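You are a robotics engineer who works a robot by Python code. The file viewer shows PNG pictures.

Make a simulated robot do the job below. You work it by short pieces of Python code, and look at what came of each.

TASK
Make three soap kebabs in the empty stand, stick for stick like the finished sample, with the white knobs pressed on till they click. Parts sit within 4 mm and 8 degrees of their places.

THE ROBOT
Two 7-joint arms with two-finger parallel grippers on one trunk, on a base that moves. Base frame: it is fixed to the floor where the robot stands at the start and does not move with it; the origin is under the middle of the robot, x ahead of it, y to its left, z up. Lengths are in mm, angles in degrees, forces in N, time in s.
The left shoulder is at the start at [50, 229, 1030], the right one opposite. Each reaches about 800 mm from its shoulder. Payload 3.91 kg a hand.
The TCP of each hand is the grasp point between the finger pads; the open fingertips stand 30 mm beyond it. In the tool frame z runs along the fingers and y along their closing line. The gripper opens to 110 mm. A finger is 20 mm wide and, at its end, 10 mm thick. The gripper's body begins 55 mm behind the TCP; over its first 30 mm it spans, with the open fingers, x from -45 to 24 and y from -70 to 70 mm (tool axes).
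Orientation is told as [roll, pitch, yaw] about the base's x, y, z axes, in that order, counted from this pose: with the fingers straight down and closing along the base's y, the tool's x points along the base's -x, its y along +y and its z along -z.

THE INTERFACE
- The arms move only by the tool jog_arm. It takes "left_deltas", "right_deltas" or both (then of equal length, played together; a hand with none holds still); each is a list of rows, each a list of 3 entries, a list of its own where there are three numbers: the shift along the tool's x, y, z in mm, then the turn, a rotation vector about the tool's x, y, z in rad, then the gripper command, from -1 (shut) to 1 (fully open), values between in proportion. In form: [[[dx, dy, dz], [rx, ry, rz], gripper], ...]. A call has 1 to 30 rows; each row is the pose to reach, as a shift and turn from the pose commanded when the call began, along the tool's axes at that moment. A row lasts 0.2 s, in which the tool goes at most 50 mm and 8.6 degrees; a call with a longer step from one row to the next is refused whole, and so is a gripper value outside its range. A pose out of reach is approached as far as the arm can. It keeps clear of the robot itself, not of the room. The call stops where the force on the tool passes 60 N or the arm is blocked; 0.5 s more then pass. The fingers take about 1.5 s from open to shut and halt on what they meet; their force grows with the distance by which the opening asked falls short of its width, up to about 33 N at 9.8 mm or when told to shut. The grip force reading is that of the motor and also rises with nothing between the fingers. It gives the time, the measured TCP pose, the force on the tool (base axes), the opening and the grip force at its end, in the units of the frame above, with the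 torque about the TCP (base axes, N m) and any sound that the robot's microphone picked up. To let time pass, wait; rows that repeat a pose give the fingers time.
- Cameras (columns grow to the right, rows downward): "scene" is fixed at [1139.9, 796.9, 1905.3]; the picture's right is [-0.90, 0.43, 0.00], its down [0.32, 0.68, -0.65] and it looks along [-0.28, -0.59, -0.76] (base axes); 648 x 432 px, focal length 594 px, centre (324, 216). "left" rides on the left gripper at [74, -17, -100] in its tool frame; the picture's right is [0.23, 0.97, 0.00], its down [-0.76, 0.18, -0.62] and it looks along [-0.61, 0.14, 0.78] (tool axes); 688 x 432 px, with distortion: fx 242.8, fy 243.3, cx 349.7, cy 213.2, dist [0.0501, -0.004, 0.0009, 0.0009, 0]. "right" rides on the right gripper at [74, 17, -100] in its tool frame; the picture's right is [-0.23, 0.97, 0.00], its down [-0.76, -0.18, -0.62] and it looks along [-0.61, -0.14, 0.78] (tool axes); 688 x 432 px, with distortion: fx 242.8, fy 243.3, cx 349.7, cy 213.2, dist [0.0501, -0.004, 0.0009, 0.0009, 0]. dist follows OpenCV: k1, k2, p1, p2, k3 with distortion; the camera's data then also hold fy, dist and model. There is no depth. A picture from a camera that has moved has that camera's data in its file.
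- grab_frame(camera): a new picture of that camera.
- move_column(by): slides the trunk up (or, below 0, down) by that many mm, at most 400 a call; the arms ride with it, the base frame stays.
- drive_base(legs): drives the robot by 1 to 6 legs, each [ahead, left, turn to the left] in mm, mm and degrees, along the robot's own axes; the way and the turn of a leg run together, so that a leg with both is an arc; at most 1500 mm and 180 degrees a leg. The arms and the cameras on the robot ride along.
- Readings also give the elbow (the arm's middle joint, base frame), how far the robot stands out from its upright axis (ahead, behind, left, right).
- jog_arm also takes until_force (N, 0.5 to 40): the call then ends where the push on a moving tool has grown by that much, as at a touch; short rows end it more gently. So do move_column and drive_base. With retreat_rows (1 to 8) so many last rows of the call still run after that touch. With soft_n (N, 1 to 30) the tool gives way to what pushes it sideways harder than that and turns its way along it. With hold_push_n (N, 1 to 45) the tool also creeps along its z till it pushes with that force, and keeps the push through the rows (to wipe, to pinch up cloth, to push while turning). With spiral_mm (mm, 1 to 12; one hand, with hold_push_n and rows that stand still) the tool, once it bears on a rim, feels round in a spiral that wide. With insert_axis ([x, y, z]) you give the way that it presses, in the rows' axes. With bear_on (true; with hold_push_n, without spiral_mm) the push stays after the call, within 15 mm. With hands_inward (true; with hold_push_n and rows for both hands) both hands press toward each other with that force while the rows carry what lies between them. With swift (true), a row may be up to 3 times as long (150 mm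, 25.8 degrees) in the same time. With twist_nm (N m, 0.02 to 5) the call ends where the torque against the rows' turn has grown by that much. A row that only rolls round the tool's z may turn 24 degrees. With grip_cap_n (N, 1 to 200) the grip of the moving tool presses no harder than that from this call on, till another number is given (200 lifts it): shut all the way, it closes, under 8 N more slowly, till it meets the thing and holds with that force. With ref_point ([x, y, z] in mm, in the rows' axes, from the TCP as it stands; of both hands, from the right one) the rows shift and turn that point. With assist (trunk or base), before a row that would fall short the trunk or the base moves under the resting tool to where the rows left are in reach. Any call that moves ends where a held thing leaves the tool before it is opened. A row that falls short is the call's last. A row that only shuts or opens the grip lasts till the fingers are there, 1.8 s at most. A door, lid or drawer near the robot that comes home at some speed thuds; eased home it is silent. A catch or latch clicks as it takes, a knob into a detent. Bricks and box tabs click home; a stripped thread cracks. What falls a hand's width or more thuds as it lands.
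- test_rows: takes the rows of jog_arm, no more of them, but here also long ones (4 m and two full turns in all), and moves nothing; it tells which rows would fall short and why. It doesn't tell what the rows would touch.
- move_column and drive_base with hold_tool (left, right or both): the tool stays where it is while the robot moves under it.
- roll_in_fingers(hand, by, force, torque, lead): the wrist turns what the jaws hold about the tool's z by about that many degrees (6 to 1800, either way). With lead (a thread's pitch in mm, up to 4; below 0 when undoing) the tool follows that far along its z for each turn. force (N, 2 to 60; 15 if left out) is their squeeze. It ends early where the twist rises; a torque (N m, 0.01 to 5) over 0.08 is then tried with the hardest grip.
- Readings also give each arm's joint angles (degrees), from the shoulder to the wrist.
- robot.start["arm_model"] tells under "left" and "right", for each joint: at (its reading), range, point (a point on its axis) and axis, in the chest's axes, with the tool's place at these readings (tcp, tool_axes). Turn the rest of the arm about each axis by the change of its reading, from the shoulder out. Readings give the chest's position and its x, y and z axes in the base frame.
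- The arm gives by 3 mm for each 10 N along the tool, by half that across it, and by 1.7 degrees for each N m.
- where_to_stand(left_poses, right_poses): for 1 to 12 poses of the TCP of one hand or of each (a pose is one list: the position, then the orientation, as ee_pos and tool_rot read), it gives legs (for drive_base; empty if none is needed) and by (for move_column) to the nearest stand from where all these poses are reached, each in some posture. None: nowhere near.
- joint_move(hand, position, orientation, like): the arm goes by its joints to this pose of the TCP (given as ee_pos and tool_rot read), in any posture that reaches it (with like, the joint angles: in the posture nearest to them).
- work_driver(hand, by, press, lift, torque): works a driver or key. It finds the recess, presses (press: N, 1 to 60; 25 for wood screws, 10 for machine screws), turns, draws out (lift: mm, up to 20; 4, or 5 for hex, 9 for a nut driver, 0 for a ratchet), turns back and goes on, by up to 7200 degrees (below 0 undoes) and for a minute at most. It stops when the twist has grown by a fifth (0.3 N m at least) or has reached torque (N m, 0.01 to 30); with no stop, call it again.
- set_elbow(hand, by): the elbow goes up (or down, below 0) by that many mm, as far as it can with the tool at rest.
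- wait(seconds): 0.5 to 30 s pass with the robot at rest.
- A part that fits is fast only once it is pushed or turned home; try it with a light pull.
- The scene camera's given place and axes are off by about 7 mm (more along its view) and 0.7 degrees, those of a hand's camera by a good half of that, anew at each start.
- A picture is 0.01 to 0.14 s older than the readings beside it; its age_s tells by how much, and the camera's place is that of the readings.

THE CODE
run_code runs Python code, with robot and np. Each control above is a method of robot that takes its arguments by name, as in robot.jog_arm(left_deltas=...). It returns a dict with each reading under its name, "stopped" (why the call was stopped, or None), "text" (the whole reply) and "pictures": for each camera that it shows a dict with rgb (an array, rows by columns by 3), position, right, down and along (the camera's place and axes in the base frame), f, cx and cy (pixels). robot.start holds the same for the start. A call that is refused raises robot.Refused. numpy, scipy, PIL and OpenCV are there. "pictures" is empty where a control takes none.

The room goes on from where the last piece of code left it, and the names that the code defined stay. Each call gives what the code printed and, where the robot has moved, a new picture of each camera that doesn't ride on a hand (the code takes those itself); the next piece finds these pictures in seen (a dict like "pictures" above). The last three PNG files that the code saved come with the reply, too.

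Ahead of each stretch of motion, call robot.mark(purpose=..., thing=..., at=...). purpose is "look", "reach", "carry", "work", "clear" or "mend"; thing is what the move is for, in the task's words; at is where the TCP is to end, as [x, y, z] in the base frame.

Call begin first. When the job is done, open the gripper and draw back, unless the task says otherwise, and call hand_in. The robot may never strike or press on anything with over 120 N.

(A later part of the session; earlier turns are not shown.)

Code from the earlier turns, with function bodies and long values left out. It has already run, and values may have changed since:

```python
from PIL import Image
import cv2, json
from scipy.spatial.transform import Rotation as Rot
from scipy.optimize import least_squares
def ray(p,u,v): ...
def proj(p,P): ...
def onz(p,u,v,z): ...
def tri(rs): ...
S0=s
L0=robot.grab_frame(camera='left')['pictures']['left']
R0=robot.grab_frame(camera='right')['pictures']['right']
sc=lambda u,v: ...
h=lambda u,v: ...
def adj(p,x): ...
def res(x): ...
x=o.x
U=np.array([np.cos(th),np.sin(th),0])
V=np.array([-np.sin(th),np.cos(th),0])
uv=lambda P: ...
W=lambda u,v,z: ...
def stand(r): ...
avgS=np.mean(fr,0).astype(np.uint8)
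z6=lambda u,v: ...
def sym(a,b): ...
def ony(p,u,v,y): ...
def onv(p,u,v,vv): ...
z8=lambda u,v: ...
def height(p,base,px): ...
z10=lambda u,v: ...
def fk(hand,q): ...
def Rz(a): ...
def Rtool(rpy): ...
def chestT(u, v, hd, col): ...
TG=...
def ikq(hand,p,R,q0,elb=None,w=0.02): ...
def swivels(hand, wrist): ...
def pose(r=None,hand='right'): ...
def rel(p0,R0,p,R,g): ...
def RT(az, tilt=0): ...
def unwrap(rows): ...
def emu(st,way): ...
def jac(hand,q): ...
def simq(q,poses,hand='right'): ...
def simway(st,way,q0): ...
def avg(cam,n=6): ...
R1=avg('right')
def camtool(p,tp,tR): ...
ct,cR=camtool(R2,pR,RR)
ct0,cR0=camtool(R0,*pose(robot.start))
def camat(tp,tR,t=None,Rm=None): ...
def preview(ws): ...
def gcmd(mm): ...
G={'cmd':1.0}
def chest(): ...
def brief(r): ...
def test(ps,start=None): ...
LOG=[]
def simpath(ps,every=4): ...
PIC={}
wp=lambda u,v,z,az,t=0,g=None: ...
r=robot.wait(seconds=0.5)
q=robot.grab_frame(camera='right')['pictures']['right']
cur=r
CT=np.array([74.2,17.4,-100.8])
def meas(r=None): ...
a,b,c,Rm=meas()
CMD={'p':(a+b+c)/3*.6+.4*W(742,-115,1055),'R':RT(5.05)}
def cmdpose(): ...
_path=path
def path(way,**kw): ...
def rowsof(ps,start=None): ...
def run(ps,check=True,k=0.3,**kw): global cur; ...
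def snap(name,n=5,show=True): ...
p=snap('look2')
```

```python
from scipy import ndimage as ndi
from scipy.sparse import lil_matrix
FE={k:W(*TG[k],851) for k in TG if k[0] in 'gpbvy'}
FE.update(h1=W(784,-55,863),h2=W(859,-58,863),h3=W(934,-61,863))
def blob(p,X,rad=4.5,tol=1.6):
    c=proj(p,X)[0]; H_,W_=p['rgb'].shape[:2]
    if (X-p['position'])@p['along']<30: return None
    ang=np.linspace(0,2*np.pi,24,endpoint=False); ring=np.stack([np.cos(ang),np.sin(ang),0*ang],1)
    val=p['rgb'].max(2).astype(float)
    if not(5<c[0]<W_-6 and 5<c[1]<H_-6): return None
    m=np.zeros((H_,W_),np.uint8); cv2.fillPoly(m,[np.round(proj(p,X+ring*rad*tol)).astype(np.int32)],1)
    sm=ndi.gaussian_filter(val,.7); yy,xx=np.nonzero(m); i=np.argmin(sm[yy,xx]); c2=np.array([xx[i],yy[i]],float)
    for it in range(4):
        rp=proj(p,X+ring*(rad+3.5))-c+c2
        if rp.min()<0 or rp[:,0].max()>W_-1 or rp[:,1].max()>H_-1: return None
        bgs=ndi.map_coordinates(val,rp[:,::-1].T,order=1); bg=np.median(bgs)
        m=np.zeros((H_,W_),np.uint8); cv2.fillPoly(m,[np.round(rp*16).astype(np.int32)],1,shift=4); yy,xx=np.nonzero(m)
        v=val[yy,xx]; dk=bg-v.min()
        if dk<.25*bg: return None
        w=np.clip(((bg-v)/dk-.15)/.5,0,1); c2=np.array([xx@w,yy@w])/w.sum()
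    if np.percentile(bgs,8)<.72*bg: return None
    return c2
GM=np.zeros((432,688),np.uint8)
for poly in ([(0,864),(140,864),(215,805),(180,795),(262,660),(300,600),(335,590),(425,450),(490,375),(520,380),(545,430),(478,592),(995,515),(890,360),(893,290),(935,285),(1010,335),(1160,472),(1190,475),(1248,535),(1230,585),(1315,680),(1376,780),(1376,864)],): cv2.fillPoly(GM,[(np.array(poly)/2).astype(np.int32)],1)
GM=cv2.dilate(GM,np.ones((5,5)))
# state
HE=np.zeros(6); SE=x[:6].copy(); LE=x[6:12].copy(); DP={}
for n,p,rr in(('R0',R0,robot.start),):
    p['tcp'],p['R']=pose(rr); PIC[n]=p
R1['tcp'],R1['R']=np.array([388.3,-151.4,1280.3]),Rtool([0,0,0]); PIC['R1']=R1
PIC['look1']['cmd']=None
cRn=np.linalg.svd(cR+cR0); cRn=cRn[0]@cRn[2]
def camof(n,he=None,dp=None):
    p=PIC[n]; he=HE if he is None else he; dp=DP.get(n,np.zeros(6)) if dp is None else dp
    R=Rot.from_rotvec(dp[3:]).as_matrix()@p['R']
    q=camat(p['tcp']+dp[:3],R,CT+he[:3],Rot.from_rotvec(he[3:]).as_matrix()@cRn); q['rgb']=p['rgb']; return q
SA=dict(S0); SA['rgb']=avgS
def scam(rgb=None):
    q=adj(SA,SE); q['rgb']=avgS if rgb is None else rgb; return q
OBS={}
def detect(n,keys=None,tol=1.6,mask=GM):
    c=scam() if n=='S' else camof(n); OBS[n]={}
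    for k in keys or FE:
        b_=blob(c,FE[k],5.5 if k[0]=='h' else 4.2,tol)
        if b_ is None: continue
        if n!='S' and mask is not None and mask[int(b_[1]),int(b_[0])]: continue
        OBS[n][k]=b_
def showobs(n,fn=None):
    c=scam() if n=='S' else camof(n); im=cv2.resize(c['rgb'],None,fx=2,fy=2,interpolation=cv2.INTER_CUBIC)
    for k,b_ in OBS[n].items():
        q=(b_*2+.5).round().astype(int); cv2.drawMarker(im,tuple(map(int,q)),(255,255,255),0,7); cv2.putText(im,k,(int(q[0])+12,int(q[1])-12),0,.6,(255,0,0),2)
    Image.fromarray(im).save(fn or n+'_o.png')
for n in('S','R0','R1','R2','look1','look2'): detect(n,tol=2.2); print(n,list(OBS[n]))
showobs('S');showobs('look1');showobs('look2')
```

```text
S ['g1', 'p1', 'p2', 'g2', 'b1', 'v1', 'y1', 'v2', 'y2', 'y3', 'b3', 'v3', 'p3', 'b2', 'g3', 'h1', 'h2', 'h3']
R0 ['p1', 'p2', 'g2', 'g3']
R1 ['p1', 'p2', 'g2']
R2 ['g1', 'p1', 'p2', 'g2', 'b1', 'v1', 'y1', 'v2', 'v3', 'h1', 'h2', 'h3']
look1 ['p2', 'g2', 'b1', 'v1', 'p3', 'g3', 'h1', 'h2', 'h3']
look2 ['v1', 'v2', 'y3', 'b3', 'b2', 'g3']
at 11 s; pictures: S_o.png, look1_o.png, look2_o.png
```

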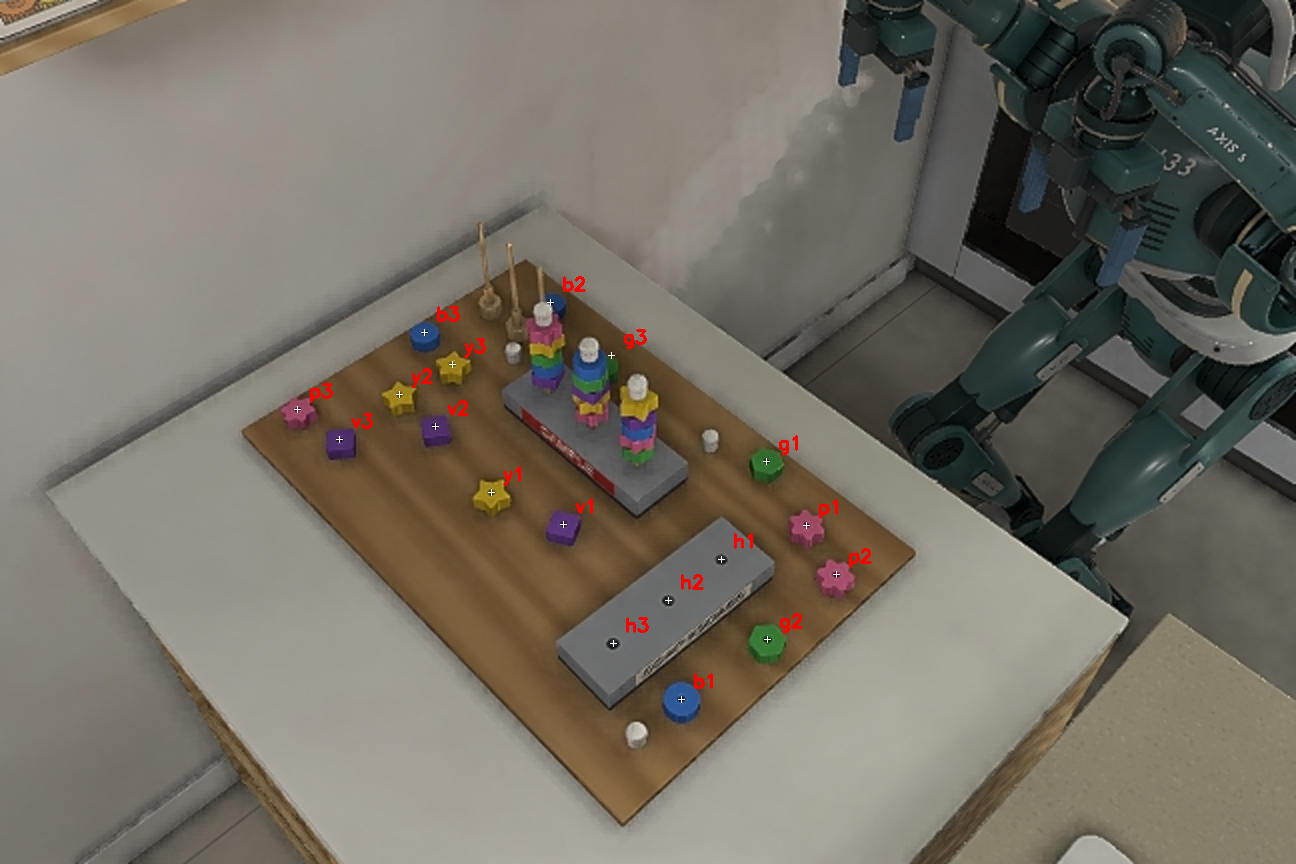

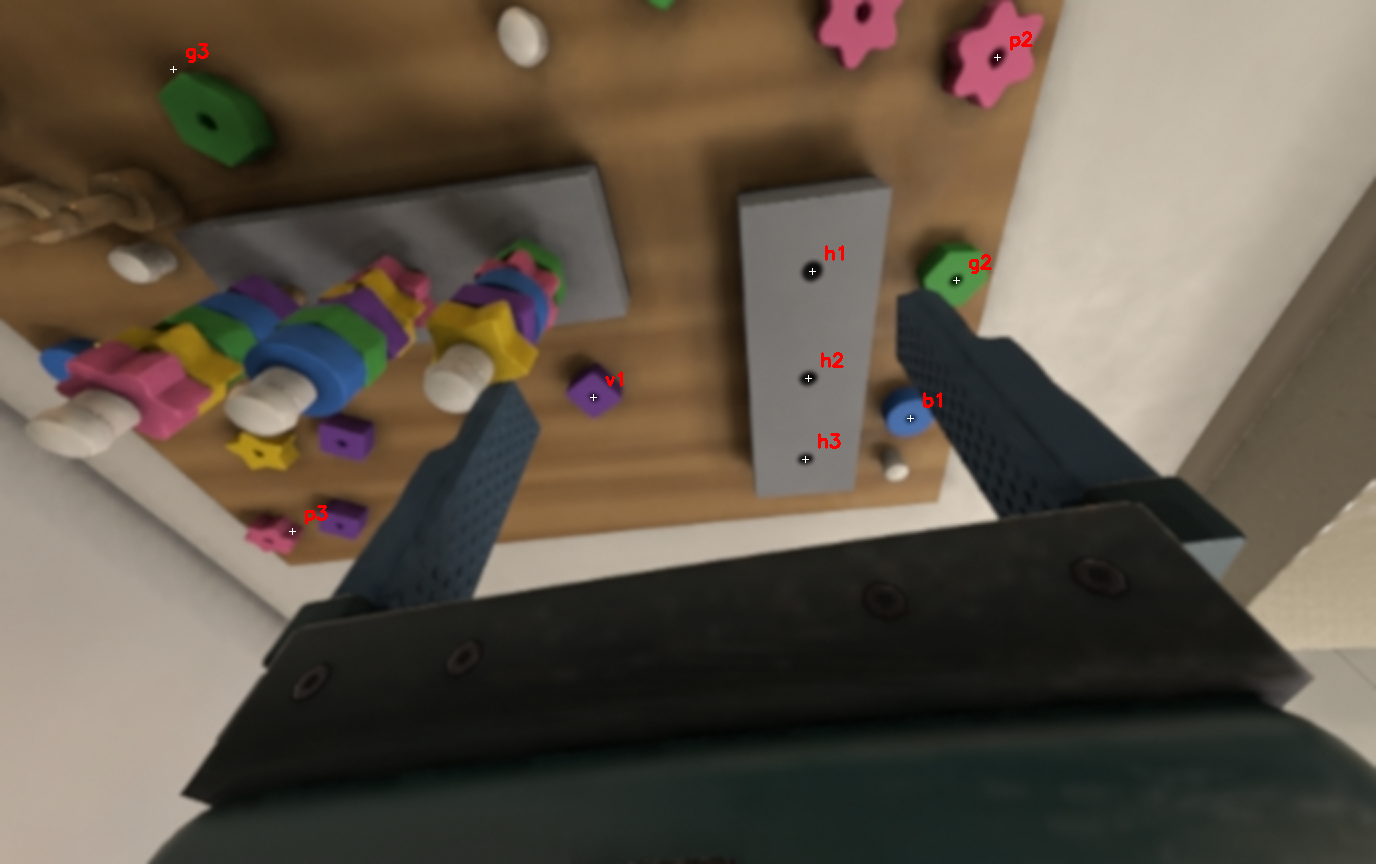

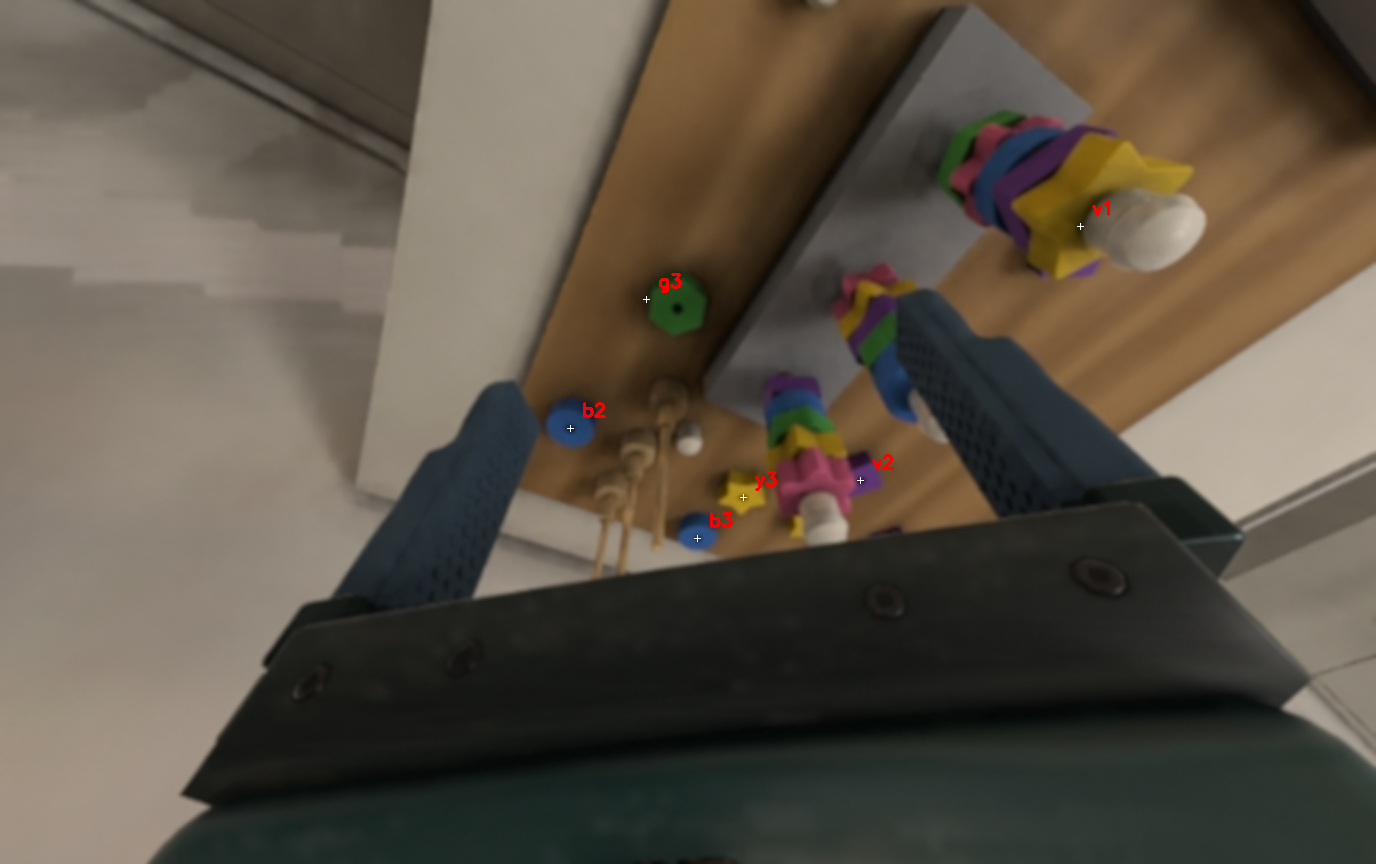

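```python
FE['g3']=onz(camof('look2'),*h(677,309),851)
BAD={('S','g3'),('S','b2'),('look2','v1'),('look1','p3')}
ZS={'t':851.,'h':863.}
def BA(names=None,verbose=True,extra=None):
    global HE,SE
    names=[n for n in (names or OBS) if n!='S']; ks=list(FE)
    def un(x):
        return x[:6],x[6:12],x[12:14],x[14:14+2*len(ks)].reshape(-1,2),x[14+2*len(ks):].reshape(-1,6)
    def res(x,det=False):
        he,se,z,xy,dp=un(x); P={k:np.r_[xy[i],z[1] if k[0]=='h' else z[0]] for i,k in enumerate(ks)}
        r=[he[:3]/3,he[3:]/.007,se[:3]/7,se[3:]/.012]; D={}
        for j,n in enumerate(names+['S']):
            c=adj(SA,se) if n=='S' else camof(n,he,dp[j])
            kk=[k for k in OBS[n] if (n,k) not in BAD and k in P]
            if kk:
                e=proj(c,np.array([P[k] for k in kk]))-np.array([OBS[n][k] for k in kk]); D[n]=dict(zip(kk,e))
                e=e.ravel()/(.15 if n=='S' else .25); r.append(np.sign(e)*np.sqrt(2*(np.sqrt(1+e*e/2)-1)*2))
            if n!='S':
                s_=3 if n in('R0','R1') else 1
                r+= [dp[j][:3]/(.5*s_),dp[j][3:]/np.radians(.08*s_)]
        r.append((xy-np.array([FE[k][:2] for k in ks])).ravel()/50)
        if extra: r.append(extra(he,se,z))
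        return D if det else np.concatenate(r)
    x0=np.r_[HE,SE,ZS['t'],ZS['h'],np.array([FE[k][:2] for k in ks]).ravel(),np.array([DP.get(n,np.zeros(6)) for n in names]).ravel()]
    sc_=np.r_[[1,1,1,.005,.005,.005]*2,np.ones(2+2*len(ks)),[1,1,1,.005,.005,.005]*len(names)]
    o=least_squares(res,x0,x_scale=sc_,max_nfev=30)
    he,se,z,xy,dp=un(o.x); HE=he.copy(); SE=se.copy(); ZS['t'],ZS['h']=z
    for i,k in enumerate(ks): FE[k]=np.r_[xy[i],z[1] if k[0]=='h' else z[0]]
    for j,n in enumerate(names): DP[n]=dp[j].copy()
    sd=np.sqrt(np.diag(np.linalg.inv(o.jac.T@o.jac)))
    if verbose:
        print('cost',round(o.cost,1),'HE',he[:3].round(2).tolist(),np.degrees(he[3:]).round(2).tolist(),'sd',sd[:3].round(2).tolist(),np.degrees(sd[3:6]).round(2).tolist(),'z',z,sd[12:14])
        D=res(o.x,True)
        for n in D:
            e=np.array(list(D[n].values())); print(n,len(e),'rms %.2f'%np.sqrt((e**2).mean()),{k:v.round(1).tolist() for k,v in D[n].items() if abs(v).max()>.7}, (uv(DP[n][:3]),np.degrees(DP[n][3:]).round(2).tolist()) if n!='S' else '')
for it in range(2):
    for n in('S','R0','R1','R2','look1','look2'): detect(n,tol=2.0 if it==0 else 1.2)
    BA()
for k in FE: print(k,uv(FE[k]))
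```

```text
cost 172.2 HE [-0.18, 0.48, -0.46] [-0.25, -0.09, 0.3] sd [1.06, 1.03, 2.8] [0.09, 0.11, 0.18] z [856.3 874.4] [3.1 3. ]
R0 4 rms 0.06 {} (array([ 0.2, -0.4,  0.1]), [0.02, -0.01, -0.08])
R1 4 rms 0.04 {} (array([ 0.1, -0.2, -0.3]), [0.02, 0.01, -0.12])
R2 12 rms 2.94 {'y1': [-7.5, 6.6], 'v2': [0.8, -0.6], 'v3': [-8.6, 5.7]} (array([-0.1,  0.3,  0. ]), [-0.05, -0.05, 0.01])
look1 9 rms 0.11 {} (array([-0. , -0.4, -0. ]), [0.04, -0.02, -0.02])
look2 5 rms 0.14 {} (array([0.1, 0.2, 0. ]), [0.05, -0.01, 0.02])
S 16 rms 0.09 {} 
cost 70.2 HE [0.37, -0.2, 0.72] [-0.31, -0.15, 0.37] sd [1.01, 0.99, 2.8] [0.08, 0.1, 0.18] z [854.5 872.8] [3.1 3. ]
R0 4 rms 0.07 {} (array([-0.2, -0.3,  0.1]), [-0.01, 0.07, -0.06])
R1 4 rms 0.03 {} (array([-0.2, -0.1, -0.3]), [-0.0, 0.08, -0.1])
R2 12 rms 0.10 {} (array([ 0. ,  0.1, -0. ]), [-0.0, 0.0, -0.03])
look1 12 rms 0.92 {'b3': [-0.5, -4.4]} (array([-0.1, -0.2, -0. ]), [-0.01, -0.03, -0.05])
look2 5 rms 0.98 {'b3': [3.0, -0.5]} (array([0.1, 0.1, 0.1]), [0.03, -0.02, 0.08])
S 16 rms 0.32 {'b3': [-0.6, 1.7]} 
g1 [ 639.5 -120.2  854.5]
p1 [674.2 -29.6 854.5]
p2 [701.   34.6 854.5]
g2 [811.4  36.8 854.5]
b1 [920.7  22.8 854.5]
v1 [ 864.5 -214.6  854.5]
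y1 [ 893.8 -302.6  854.5]
v2 [ 879.4 -423.4  854.5]
y2 [ 879.5 -492.2  854.5]
y3 [ 803.3 -488.6  854.5]
b3 [ 798.9 -551.8  854.5]
v3 [ 971.  -483.9  854.5]
p3 [ 980.6 -556.2  854.5]
b2 [ 644.5 -486.   854.5]
g3 [ 671.6 -358.3  854.5]
h1 [783.9 -55.1 872.8]
h2 [859.2 -57.9 872.8]
h3 [934.  -60.5 872.8]
at 11 s; pictures: none, as the robot has not moved
```

```python
BAD|={('look1','b3')}
for n in('S','look2'): pass
FE['b3']=W(794.5,-556.5,854.5)
for n in('S','look2'): detect(n,tol=1.6)
BA()
def ctool(he=None):
    he=HE if he is None else he
    return camat(np.zeros(3),np.eye(3),CT+he[:3],Rot.from_rotvec(he[3:]).as_matrix()@cRn)
def crop(rgb,box,k,marks=None,gam=1.0,grid=False):
    x0,y0,x1,y1=box; im=cv2.resize(rgb[y0:y1,x0:x1],None,fx=k,fy=k,interpolation=cv2.INTER_CUBIC)
    if gam!=1: im=(255*(im/255.)**gam).astype(np.uint8)
    for m in (marks if marks is not None else []):
        m=np.atleast_2d(m); q=((m-[x0,y0]+.5)*k-.5)
        if len(q)==1: cv2.drawMarker(im,tuple(map(int,q[0].round())),(255,0,0),0,11)
        else: cv2.polylines(im,[(q*16).round().astype(np.int32)],False,(255,0,0),1,cv2.LINE_AA,4)
    return im
def save(name,*ims):
    H_=max(i.shape[0] for i in ims); Image.fromarray(np.hstack([np.pad(i,((0,H_-i.shape[0]),(0,4),(0,0))) for i in ims])).save(name+'.png')
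c=ctool(); fm=[proj(c,[(10,s_*55,-20),(10,s_*55,30),(-10,s_*55,30),(-10,s_*55,-20)]) for s_ in(1,-1)]
save('f',crop(R0['rgb'],(215,175,295,265),8,fm,.6),crop(R0['rgb'],(430,130,510,220),8,fm,.6))
save('a',crop(PIC['look2']['rgb'],(260,175,380,300),10,gam=.8))
save('b',crop(PIC['look2']['rgb'],(455,40,615,150),8,gam=.8))
```

```text
cost 8.2 HE [0.58, -0.48, 0.32] [-0.35, -0.15, 0.34] sd [1.01, 0.98, 2.8] [0.08, 0.1, 0.18] z [854.9 873.1] [3. 3.]
R0 4 rms 0.06 {} (array([-0. , -0.3, -0.1]), [-0.05, 0.05, -0.05])
R1 4 rms 0.03 {} (array([-0.1, -0.1, -0.5]), [-0.04, 0.07, -0.1])
R2 12 rms 0.11 {} (array([-0. ,  0.1,  0. ]), [0.0, 0.0, -0.02])
look1 11 rms 0.07 {} (array([-0. , -0.2, -0.1]), [0.01, -0.03, -0.01])
look2 5 rms 0.11 {} (array([0.1, 0.1, 0.1]), [0.02, -0.01, 0.03])
S 16 rms 0.05 {}
at 11 s; pictures: f.png, a.png, b.png
```

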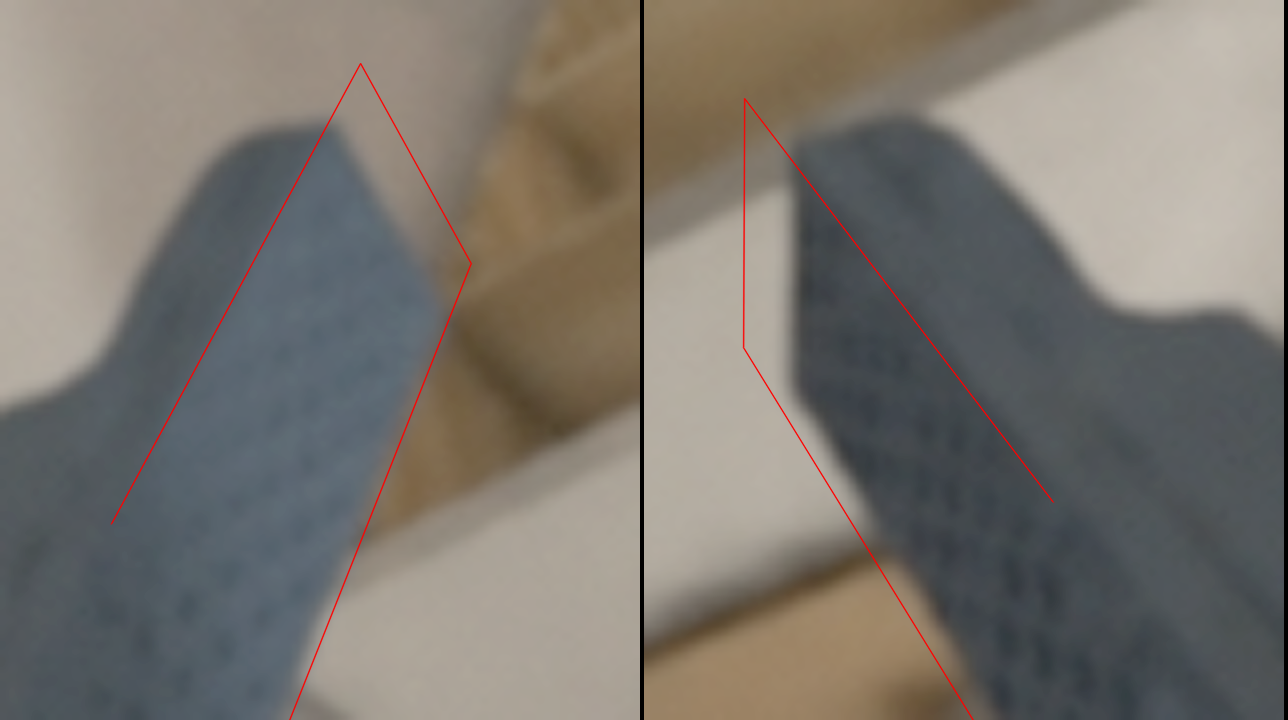

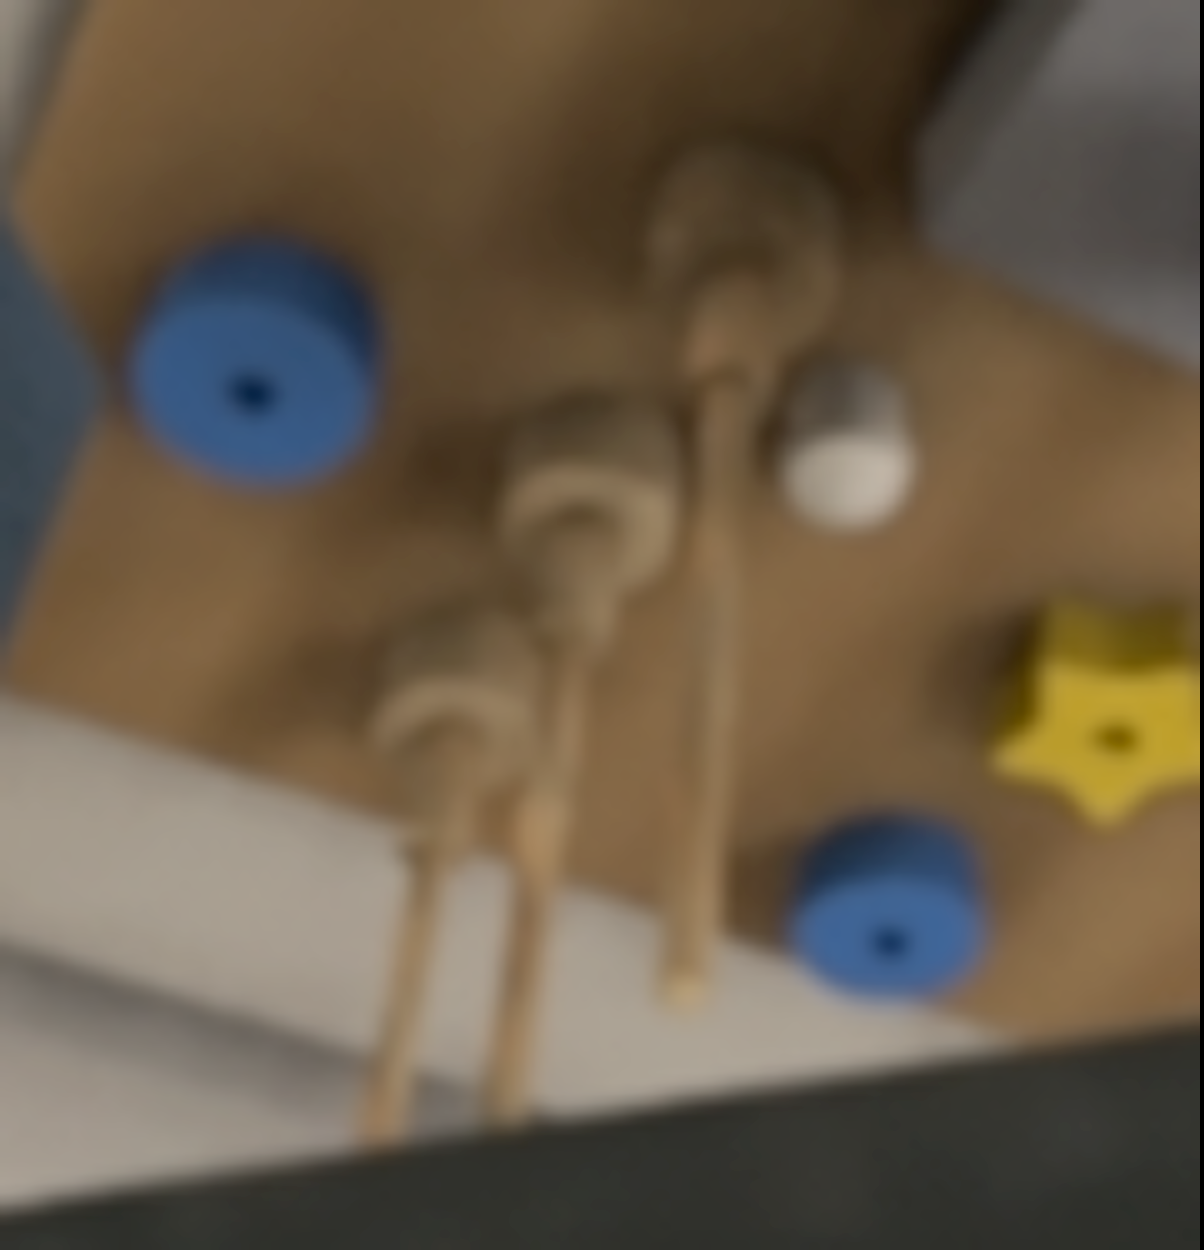

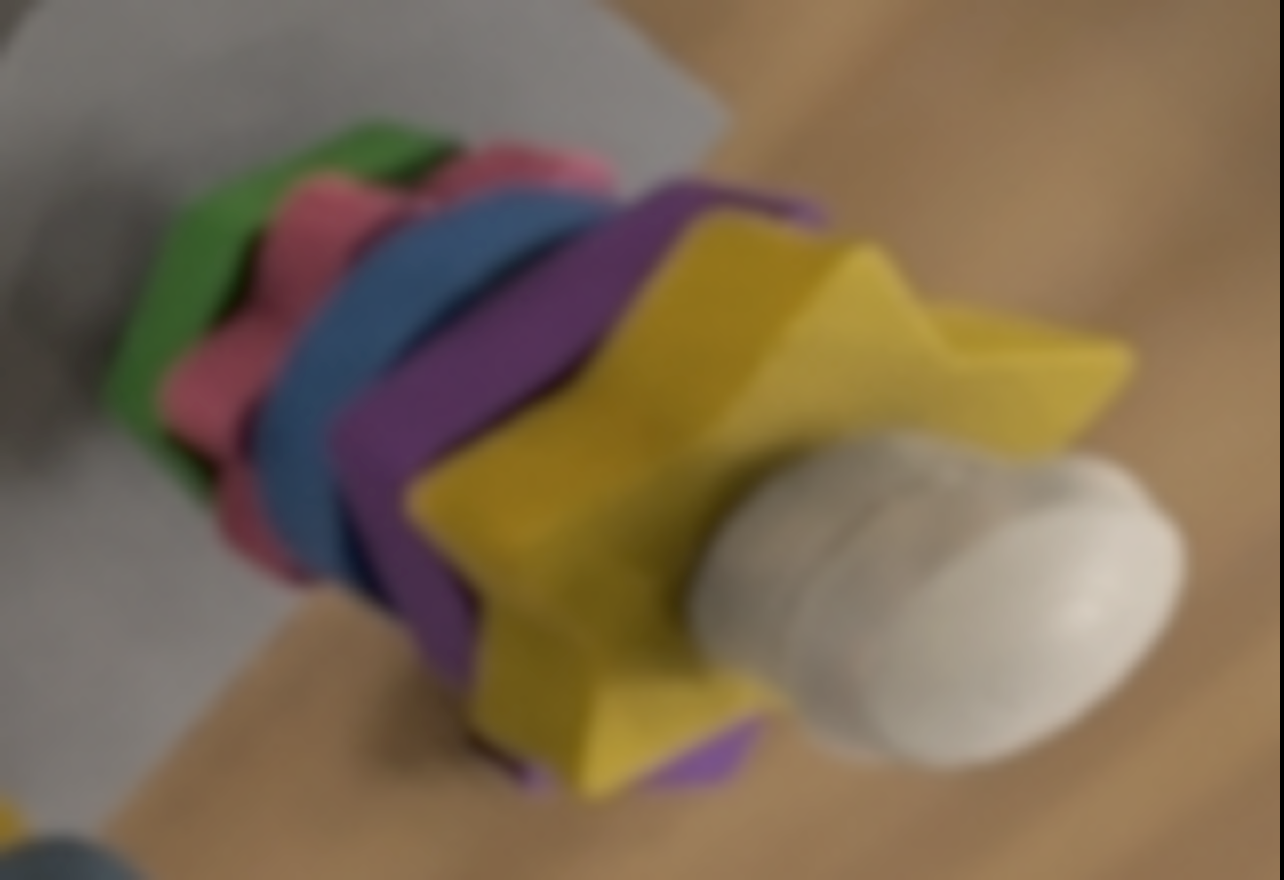

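```python
def c2p(box,k,u,v): return ((u+.5)/k-.5+box[0],(v+.5)/k-.5+box[1])
c=ctool()
fp={(10,-55):c2p((215,175),8,338,124),(-10,-55):c2p((215,175),8,441,300),(10,55):c2p((430,130),8,793-644,146),(-10,55):c2p((430,130),8,793-644,390)}
for k,v in fp.items(): print('R',k,ony(c,*v,k[1]))
pL,RL=pose(robot.start,'left')
for k,v in {(10,-55):(521,291),(-10,-55):(521,350),(10,55):(899,371),(-10,55):(873,419)}.items():
    o,d=ray(L0,*h(*v)); o=RL.T@(o-pL); d=RL.T@d; print('L',k,o+d*(k[1]-o[1])/d[1])
Sn=avg('scene',8); cs=scam(Sn['rgb']); tp,tR=CMD['m'],CMD['Rm']
fm=[proj(cs,[tp+tR@np.array(a) for a in[(10,s_*65,-20),(10,s_*65,30),(-10,s_*65,30),(-10,s_*65,-20)]]) for s_ in(1,-1)]
save('f',crop(Sn['rgb'],(290,60,390,175),10,fm,.6))
```

```text
R (10, -55) [  9.1 -55.   22.7]
R (-10, -55) [ -8.3 -55.   23. ]
R (10, 55) [11.1 55.  19.5]
R (-10, 55) [-6.8 55.  18.5]
L (10, -55) [  3.2 -55.   36.3]
L (-10, -55) [-16.7 -55.   36.1]
L (10, 55) [11.8 55.  19.2]
L (-10, 55) [-5.3 55.  18.4]
at 11 s; pictures: f.png
```

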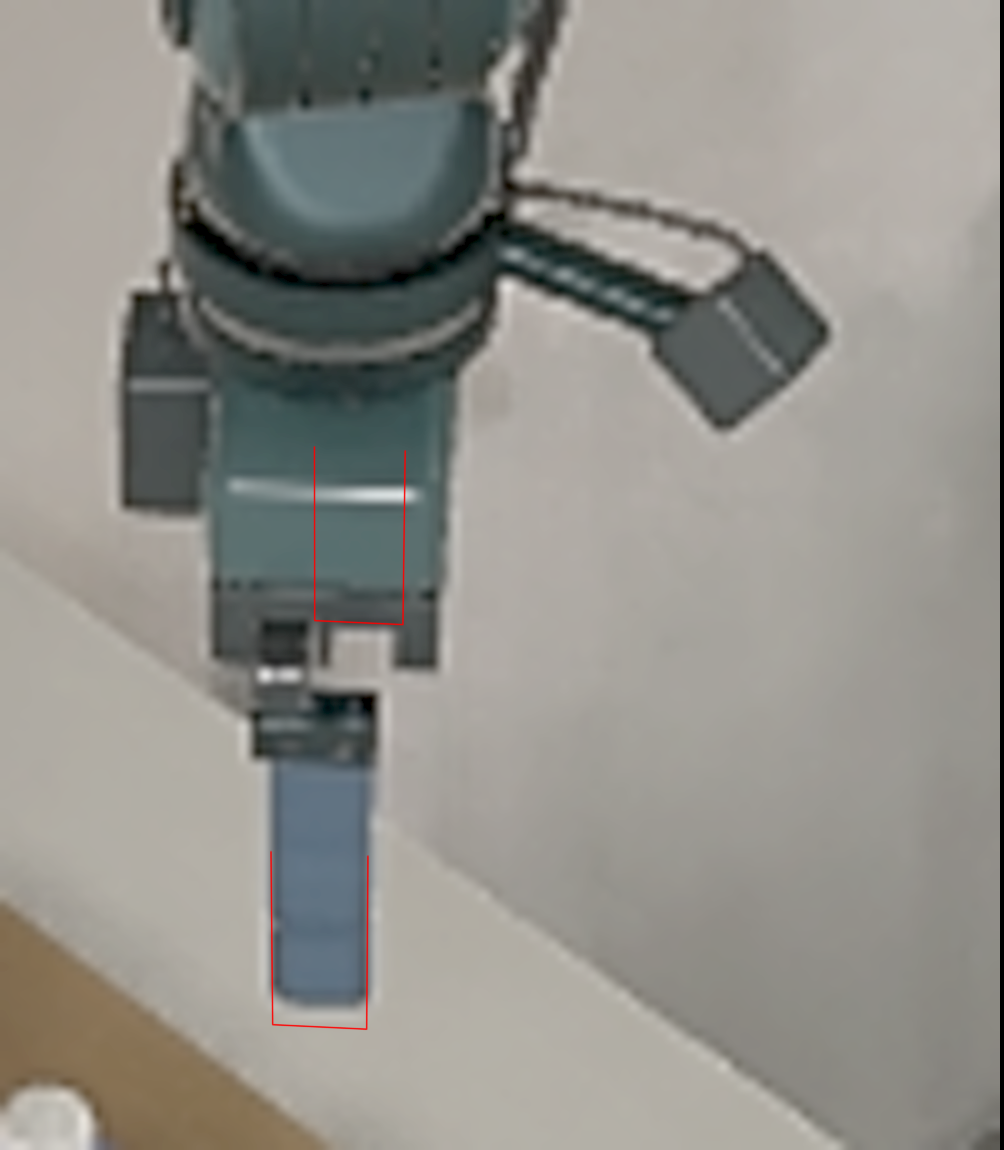

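```python
CT=CT+0  # nominal
def fingercon(he,se,z):
    c=ctool(he); o=[]
    for y in(-55,55):
        a=ony(c,*fp[(10,y)],y); b=ony(c,*fp[(-10,y)],y); o.append((a+b)/2)
    return np.array([o[0][0]/.8,o[1][0]/.8,(o[0][2]-o[1][2])/1.5,((o[0][2]*2+o[1][2])/3-29)/.5])
BA(extra=fingercon)
print(ZS)
c1,c2,c3=camof('look1'),camof('look2'),camof('R2'); cs=scam()
def T(*obs): 
    X,e=tri([ray(c,*px) for c,px in obs]); return uv(X),e
print('board c',T((cs,sc(1390,745)),(c3,h(701,166))),T((cs,sc(808,1287)),(c1,h(938,502)),(c3,h(558,453))),T((cs,sc(45,503)),(c1,h(289,564))))
print('stick3 tip',T((cs,z8(359,272)),(c2,c2p((260,175),10,685,992))))
for n,v in (('s3',(722,372)),('s2',(572,642)),('s1',(432,850))): pass
print('knobC',T((cs,z8(752,728)),(c2,c2p((455,40),8,1045,618)),(c1,h(455,386))))
for n,t in [('s1',(121,93)),('s2',(237,178)),('s3',(359,272))]: print(n,uv(onz(cs,*z8(*t),978)))
print('collar',T((cs,z8(152,352)),(c2,c2p((260,175),10,432,850))),T((cs,z8(263,447)),(c2,c2p((260,175),10,572,642))))
print('holder top',T((cs,z8(160,408)),(c2,c2p((260,175),10,455,745))),T((cs,z8(268,497)),(c2,c2p((260,175),10,590,535))))
print('k3 top',T((cs,z8(252,595)),(c2,c2p((260,175),10,848,480)),(c1,h(130,263))))
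```

```text
cost 12.3 HE [-0.31, -1.06, 7.52] [-0.36, -0.11, 0.41] sd [0.56, 0.37, 0.51] [0.08, 0.09, 0.14] z [847.1 865.3] [1. 1.]
R0 4 rms 0.07 {} (array([-0.3, -0.1,  0.1]), [-0.03, 0.07, -0.03])
R1 4 rms 0.03 {} (array([-0.3, -0.1, -0.2]), [-0.01, 0.08, -0.07])
R2 12 rms 0.11 {} (array([-0. ,  0.1,  0.1]), [-0.01, -0.0, -0.04])
look1 11 rms 0.07 {} (array([-0.1, -0.2, -0.1]), [-0.0, -0.03, -0.01])
look2 5 rms 0.11 {} (array([0.3, 0.2, 0.1]), [0.03, -0.02, 0.04])
S 16 rms 0.05 {} 
{'t': np.float64(847.0886579961752), 'h': np.float64(865.3278810273863)}
board c (array([602.6,  67.5, 823.4]), [0.1, 0.1]) (array([1042.2,   66.8,  826.8]), [0.6, 1.7, 1.6]) (array([1038.8, -594. ,  825.6]), [1.0, 1.0])
stick3 tip (array([ 701.2, -431.6,  977.5]), [0.1, 0.1])
knobC (array([ 756. , -210.3,  997.4]), [0.5, 1.2, 1.5])
s1 [ 700.9 -540.4  978. ]
s2 [ 700.7 -486.8  978. ]
s3 [ 701.7 -431.   978. ]
collar (array([ 700.7, -542.9,  872.5]), [0.8, 0.8]) (array([ 701.9, -488.1,  871. ]), [1.8, 1.8])
holder top (array([ 701.1, -542.2,  849.1]), [1.0, 1.0]) (array([ 701.9, -487.8,  848. ]), [0.7, 0.7])
k3 top (array([ 732.5, -458.6,  847.1]), [0.5, 1.2, 1.3])
at 11 s; pictures: none, as the robot has not moved
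```

```python
from scipy.optimize import minimize
SH={'g':[21.],'b':[20.],'v':[16.],'y':[23.,13.],'p':[21.,15.5],'T':[20.],'k':[9.5]}
SYM={'g':60,'b':360,'v':90,'y':72,'p':60}
def outline(k):
    s_=SH[k]
    if k=='g': a=np.arange(6)*60; r=np.full(6,s_[0])
    elif k=='v': a=45+np.arange(4)*90; r=np.full(4,s_[0]*2**.5)
    elif k=='y': a=np.arange(10)*36; r=np.tile(s_,5)
    elif k=='p': a=np.arange(48)*7.5; r=(s_[0]+s_[1])/2+(s_[0]-s_[1])/2*np.cos(np.radians(6*a))
    else: a=np.arange(24)*15; r=np.full(24,s_[0])
    return np.radians(a),r
def prism(k,u,v,z0,z1,yaw):
    a,r=outline(k); a=a+np.radians(yaw); B=(u+r*np.cos(a))[:,None]*U+(v+r*np.sin(a))[:,None]*V
    return B+[0,0,z0],B+[0,0,z1]
CL='gbvyp'
def classify(rgb):
    f=rgb.astype(float)+3; ch=f/f.sum(2,keepdims=True); r,g,b=ch[...,0],ch[...,1],ch[...,2]
    S=lambda x:np.clip(x,0,1)
    return np.stack([S((g-np.maximum(r,b)-.0)/.16),S((b-r-.03)/.2)*S((g-r+.02)/.06),S((b-g-.02)/.14)*S((r-g)/.05)*S((b-r+.12)/.08),S((g-b-.17)/.13)*S((r-g+.03)/.05),S((r-g-.06)/.14)*S((b-g+.07)/.07)*S((r-b-.04)/.08)],2)
def render(c,items,box,ss=4,blur=.9):
    x0,y0,x1,y1=box; lab=np.zeros(((y1-y0)*ss,(x1-x0)*ss),np.uint8)
    for k,u,v,z0,z1,yaw in items:
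        B,T_=prism(k,u,v,z0,z1,yaw); f=lambda P:np.round(((proj(c,P)-[x0,y0]+.5)*ss-.5)*16).astype(np.int32)
        b_,t_=f(B),f(T_); col=CL.index(k)+1 if k in CL else 0
        cv2.fillPoly(lab,[t_],col,shift=4); cv2.fillPoly(lab,[b_],col,shift=4)
        for i in range(len(b_)): cv2.fillConvexPoly(lab,np.array([b_[i-1],b_[i],t_[i],t_[i-1]]),col,shift=4)
    o=np.stack([cv2.resize((lab==i+1).astype(np.float32),(x1-x0,y1-y0),interpolation=cv2.INTER_AREA) for i in range(5)],2)
    return cv2.GaussianBlur(o,(0,0),blur)
def boxof(c,items,pad=6):
    P=np.vstack([np.vstack(prism(*it)) for it in items]); q=proj(c,P); H_,W_=c['rgb'].shape[:2]
    if ((P-c['position'])@c['along']).min()<20: return None
    b=(max(0,int(q[:,0].min())-pad),max(0,int(q[:,1].min())-pad),min(W_,int(q[:,0].max())+pad),min(H_,int(q[:,1].max())+pad))
    return b if b[2]-b[0]>8 and b[3]-b[1]>8 else None
def mkview(n,items,mask=GM):
    c=scam() if n=='S' else camof(n); b=boxof(c,items)
    if b is None: return None
    m=np.ones(c['rgb'].shape[:2]) if (n=='S' or mask is None) else 1.-mask
    return c,b,classify(c['rgb'][b[1]:b[3],b[0]:b[2]]),m[b[1]:b[3],b[0]:b[2],None],(.55 if n=='S' else 1.0)
def loss(views,items):
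    return sum(((render(c,items,b,blur=bl)-ob)**2*m).sum() for c,b,ob,m,bl in views)
def overlay(v,items,k=6):
    c,b=v[:2]; mk=[]
    for it in items:
        B,T_=prism(*it); q=proj(c,T_); mk.append(np.vstack([q,q[:1]]))
    return crop(c['rgb'],b,k,mk,.8)
ZT=ZS['t']; YAW={}
VW={'g1':['S','R2'],'g2':['S','look1','R2'],'g3':['look1','look2'],'p1':['S','look1','R2'],'p2':['S','look1','R2'],'p3':['S','look1'],'v1':['S','look1','R2'],'v2':['S','look1'],'v3':['S','look1','R2'],'y1':['S','R2'],'y2':['S'],'y3':['S','look2'],'b1':['S','R2'],'b2':['look2'],'b3':['S','look2']}
def it_of(k,yaw=None): u,v,_=uv(FE[k]); return (k[0],u,v,ZT-SH['T'][0],ZT,YAW.get(k,0) if yaw is None else yaw)
VS={k:[mkview(n,[it_of(k)]) for n in VW[k]] for k in VW}
def fityaw(views,mk,sym,step=3):
    ys=np.arange(0,sym,step); L=np.array([loss(views,mk(y)) for y in ys]); i=L.argmin()
    a,b,c=L[i-1],L[i],L[(i+1)%len(L)]; return (ys[i]+step*.5*(a-c)/(a-2*b+c+1e-9))%sym,b,L.max()
for rep in range(2):
    for k in VW:
        if k[0]!='b': YAW[k],l,mx=fityaw(VS[k],lambda y:[it_of(k,y)],SYM[k[0]])
    for cl in CL:
        def f(x_): SH[cl]=list(x_); return sum(loss(VS[k],[it_of(k)]) for k in VW if k[0]==cl)
        o=minimize(f,SH[cl],method='Nelder-Mead',options=dict(xatol=.05,fatol=.01,maxfev=50)); SH[cl]=list(o.x)
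    def f(x_): SH['T']=list(x_); return sum(loss(VS[k],[it_of(k)]) for k in VW)
    o=minimize(f,SH['T'],method='Nelder-Mead',options=dict(xatol=.05,fatol=.01,maxfev=20)); SH['T']=list(o.x)
print({k:np.round(v,1).tolist() for k,v in SH.items()}); print({k:round(float(v),1) for k,v in YAW.items()})
save('a',overlay(VS['p2'][1],[it_of('p2')]),overlay(VS['g3'][0],[it_of('g3')]),overlay(VS['v1'][1],[it_of('v1')]),overlay(VS['y3'][1],[it_of('y3')]))
```

```text
{'g': [19.4], 'b': [16.7], 'v': [14.0], 'y': [20.4, 16.1], 'p': [20.4, 15.3], 'T': [15.6], 'k': [9.5]}
{'g1': 57.3, 'g2': 20.1, 'g3': 50.8, 'p1': 48.1, 'p2': 3.0, 'p3': 15.5, 'v1': 28.7, 'v2': 57.9, 'v3': 54.3, 'y1': 41.7, 'y2': 18.8, 'y3': 11.3}
at 11 s; pictures: a.png
```

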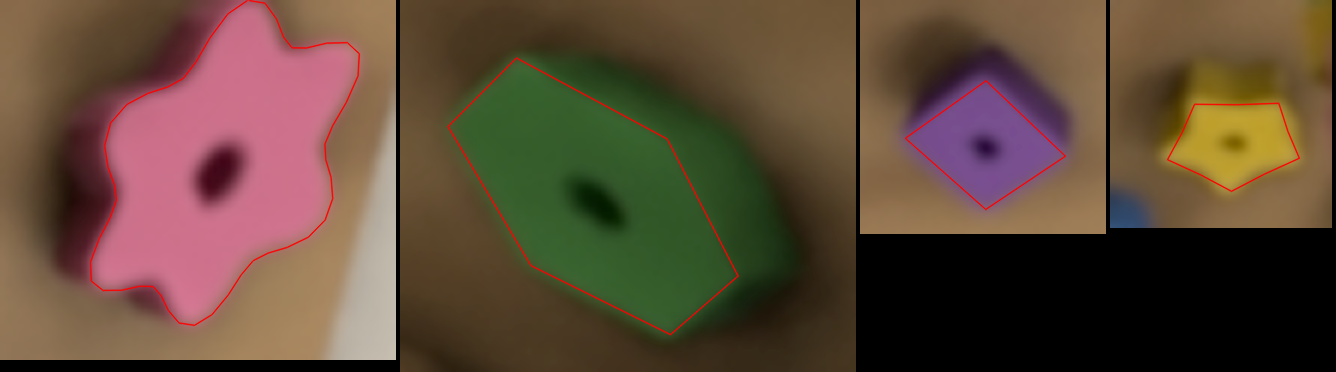

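```python
c2=camof('look2'); cb=lambda u,v:c2p((455,40),8,u,v)
for z in(968,972,976,980):
    P=np.array([uv(onz(c2,*cb(*a),z))[:2] for a in[(868,240),(1137,353),(593,800)]])
    A_=2*(P[1:]-P[0]); b_=(P[1:]**2).sum(1)-(P[0]**2).sum(); cc=np.linalg.solve(A_,b_); d=P-cc
    print(z,cc,np.linalg.norm(d,axis=1),np.degrees(np.arctan2(d[:,1],d[:,0])),np.linalg.norm(uv(onz(c2,*cb(948,348),z))[:2]-cc))
ORD={'A':'vbgyp','B':'pyvgb','C':'gpbvy'}
SP={'A':[756,-361.5],'B':[756,-286],'C':[756,-210.5]}; SZ=[886.,18.]
SH.update(y=[22.,13.],g=[20.],v=[15.],b=[17.5],p=[20.5,15.])
SY={k:[0.]*5 for k in ORD}
def stack(k,yaws=None):
    y=yaws or SY[k]; u,v=SP[k]
    return [(cl,u,v,SZ[0]+i*SZ[1],SZ[0]+(i+1)*SZ[1],y[i]) for i,cl in enumerate(ORD[k])]+[('k',u,v,SZ[0]+5*SZ[1],997,0)]
def sample(n): return sum([stack(k) for k in('ABC' if n!='none' else '')],[])
SV={k:[mkview(n,stack(k)) for n in('S','look1','look2','R2')] for k in ORD}
def sloss(k): return sum(loss([v],sum([stack(j) for j in 'ABC' if j==k or (abs(ord(j)-ord(k))==1 and i in(1,3))],[]))*(3 if i==0 else 1) for i,v in enumerate(SV[k]))
for rep in range(3):
    for k in ORD:
        for i,cl in list(enumerate(ORD[k]))[::-1]:
            if cl=='b': continue
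            ys=np.arange(0,SYM[cl],4 if cl!='v' else 5); L=[]
            for y in ys: SY[k][i]=y; L.append(sloss(k))
            L=np.array(L); j=L.argmin(); a,b,c=L[j-1],L[j],L[(j+1)%len(L)]; SY[k][i]=float((ys[j]+(ys[1]-ys[0])*.5*(a-c)/(a-2*b+c))%SYM[cl])
    if rep<2:
        def f(x_): SZ[:]=x_; return sum(sloss(k) for k in ORD)
        o=minimize(f,SZ,method='Nelder-Mead',options=dict(initial_simplex=np.array([SZ,np.add(SZ,[3,0]),np.add(SZ,[0,.7])]),maxfev=25)); SZ[:]=o.x
        for k in ORD:
            def f(x_): SP[k]=list(x_); return sloss(k)
            o=minimize(f,SP[k],method='Nelder-Mead',options=dict(initial_simplex=np.array([SP[k],np.add(SP[k],[1,0]),np.add(SP[k],[0,1])]),maxfev=20)); SP[k]=list(o.x)
    print(np.round(SZ,1),{k:np.round(v,1).tolist() for k,v in SP.items()},{k:np.round(v,0).tolist() for k,v in SY.items()})
```

```text
968 [ 762.1 -211. ] [22.4 22.4 22.4] [135.   64.8 -77. ] 14.553448046825096
972 [ 758.8 -211.5] [21.9 21.9 21.9] [135.   64.8 -77. ] 14.219889664167692
976 [ 755.5 -212. ] [21.4 21.4 21.4] [135.   64.8 -77. ] 13.886331281511392
980 [ 752.2 -212.5] [20.9 20.9 20.9] [135.   64.8 -77. ] 13.55277289885603
[886.1  17.9] {'A': [755.8, -361.7], 'B': [755.8, -286.4], 'C': [755.9, -211.9]} {'A': [29.0, 0.0, 52.0, 70.0, 4.0], 'B': [51.0, 14.0, 14.0, 31.0, 0.0], 'C': [56.0, 40.0, 0.0, 71.0, 66.0]}
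[885.7  18. ] {'A': [755.9, -361.9], 'B': [755.8, -286.5], 'C': [755.9, -211.9]} {'A': [29.0, 0.0, 51.0, 69.0, 4.0], 'B': [51.0, 13.0, 11.0, 31.0, 0.0], 'C': [53.0, 39.0, 0.0, 70.0, 64.0]}
[885.7  18. ] {'A': [755.9, -361.9], 'B': [755.8, -286.5], 'C': [755.9, -211.9]} {'A': [29.0, 0.0, 51.0, 69.0, 4.0], 'B': [51.0, 13.0, 11.0, 31.0, 0.0], 'C': [53.0, 39.0, 0.0, 70.0, 64.0]}
at 11 s; pictures: none, as the robot has not moved
```

```python
PAL=np.array([(60,140,50),(50,100,190),(120,60,160),(220,180,40),(220,100,140)],float)
def cmpv(n,items,k):
    c=scam() if n=='S' else camof(n); b=boxof(c,items); x0,y0,x1,y1=b
    im=np.full(((y1-y0)*k,(x1-x0)*k,3),110,np.uint8)
    for kk,u,v,z0,z1,yaw in items:
        B,T_=prism(kk,u,v,z0,z1,yaw); f=lambda P:np.round(((proj(c,P)-[x0,y0]+.5)*k-.5)).astype(np.int32)
        b_,t_=f(B),f(T_); col=PAL[CL.index(kk)] if kk in CL else np.array([230,230,230.])
        mid=(B+np.roll(B,1,0))/2
        for i in np.argsort(-np.linalg.norm((mid-c['position'])[:,:2],axis=1)):
            e=B[i]-B[i-1]; s_=.65+.2*e[0]/np.linalg.norm(e); cv2.fillConvexPoly(im,np.array([b_[i-1],b_[i],t_[i],t_[i-1]]),tuple(col*s_))
        cv2.fillPoly(im,[t_],tuple(col))
    return crop(c['rgb'],b,k,gam=.8),im
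al=stack('A')+stack('B')+stack('C')
save('a',*cmpv('S',al,7)); a_,b_=cmpv('look1',al,4); save('b',np.vstack([a_,b_])); save('c',*cmpv('look2',al,3))
```

```text
at 11 s; pictures: a.png, b.png, c.png
```

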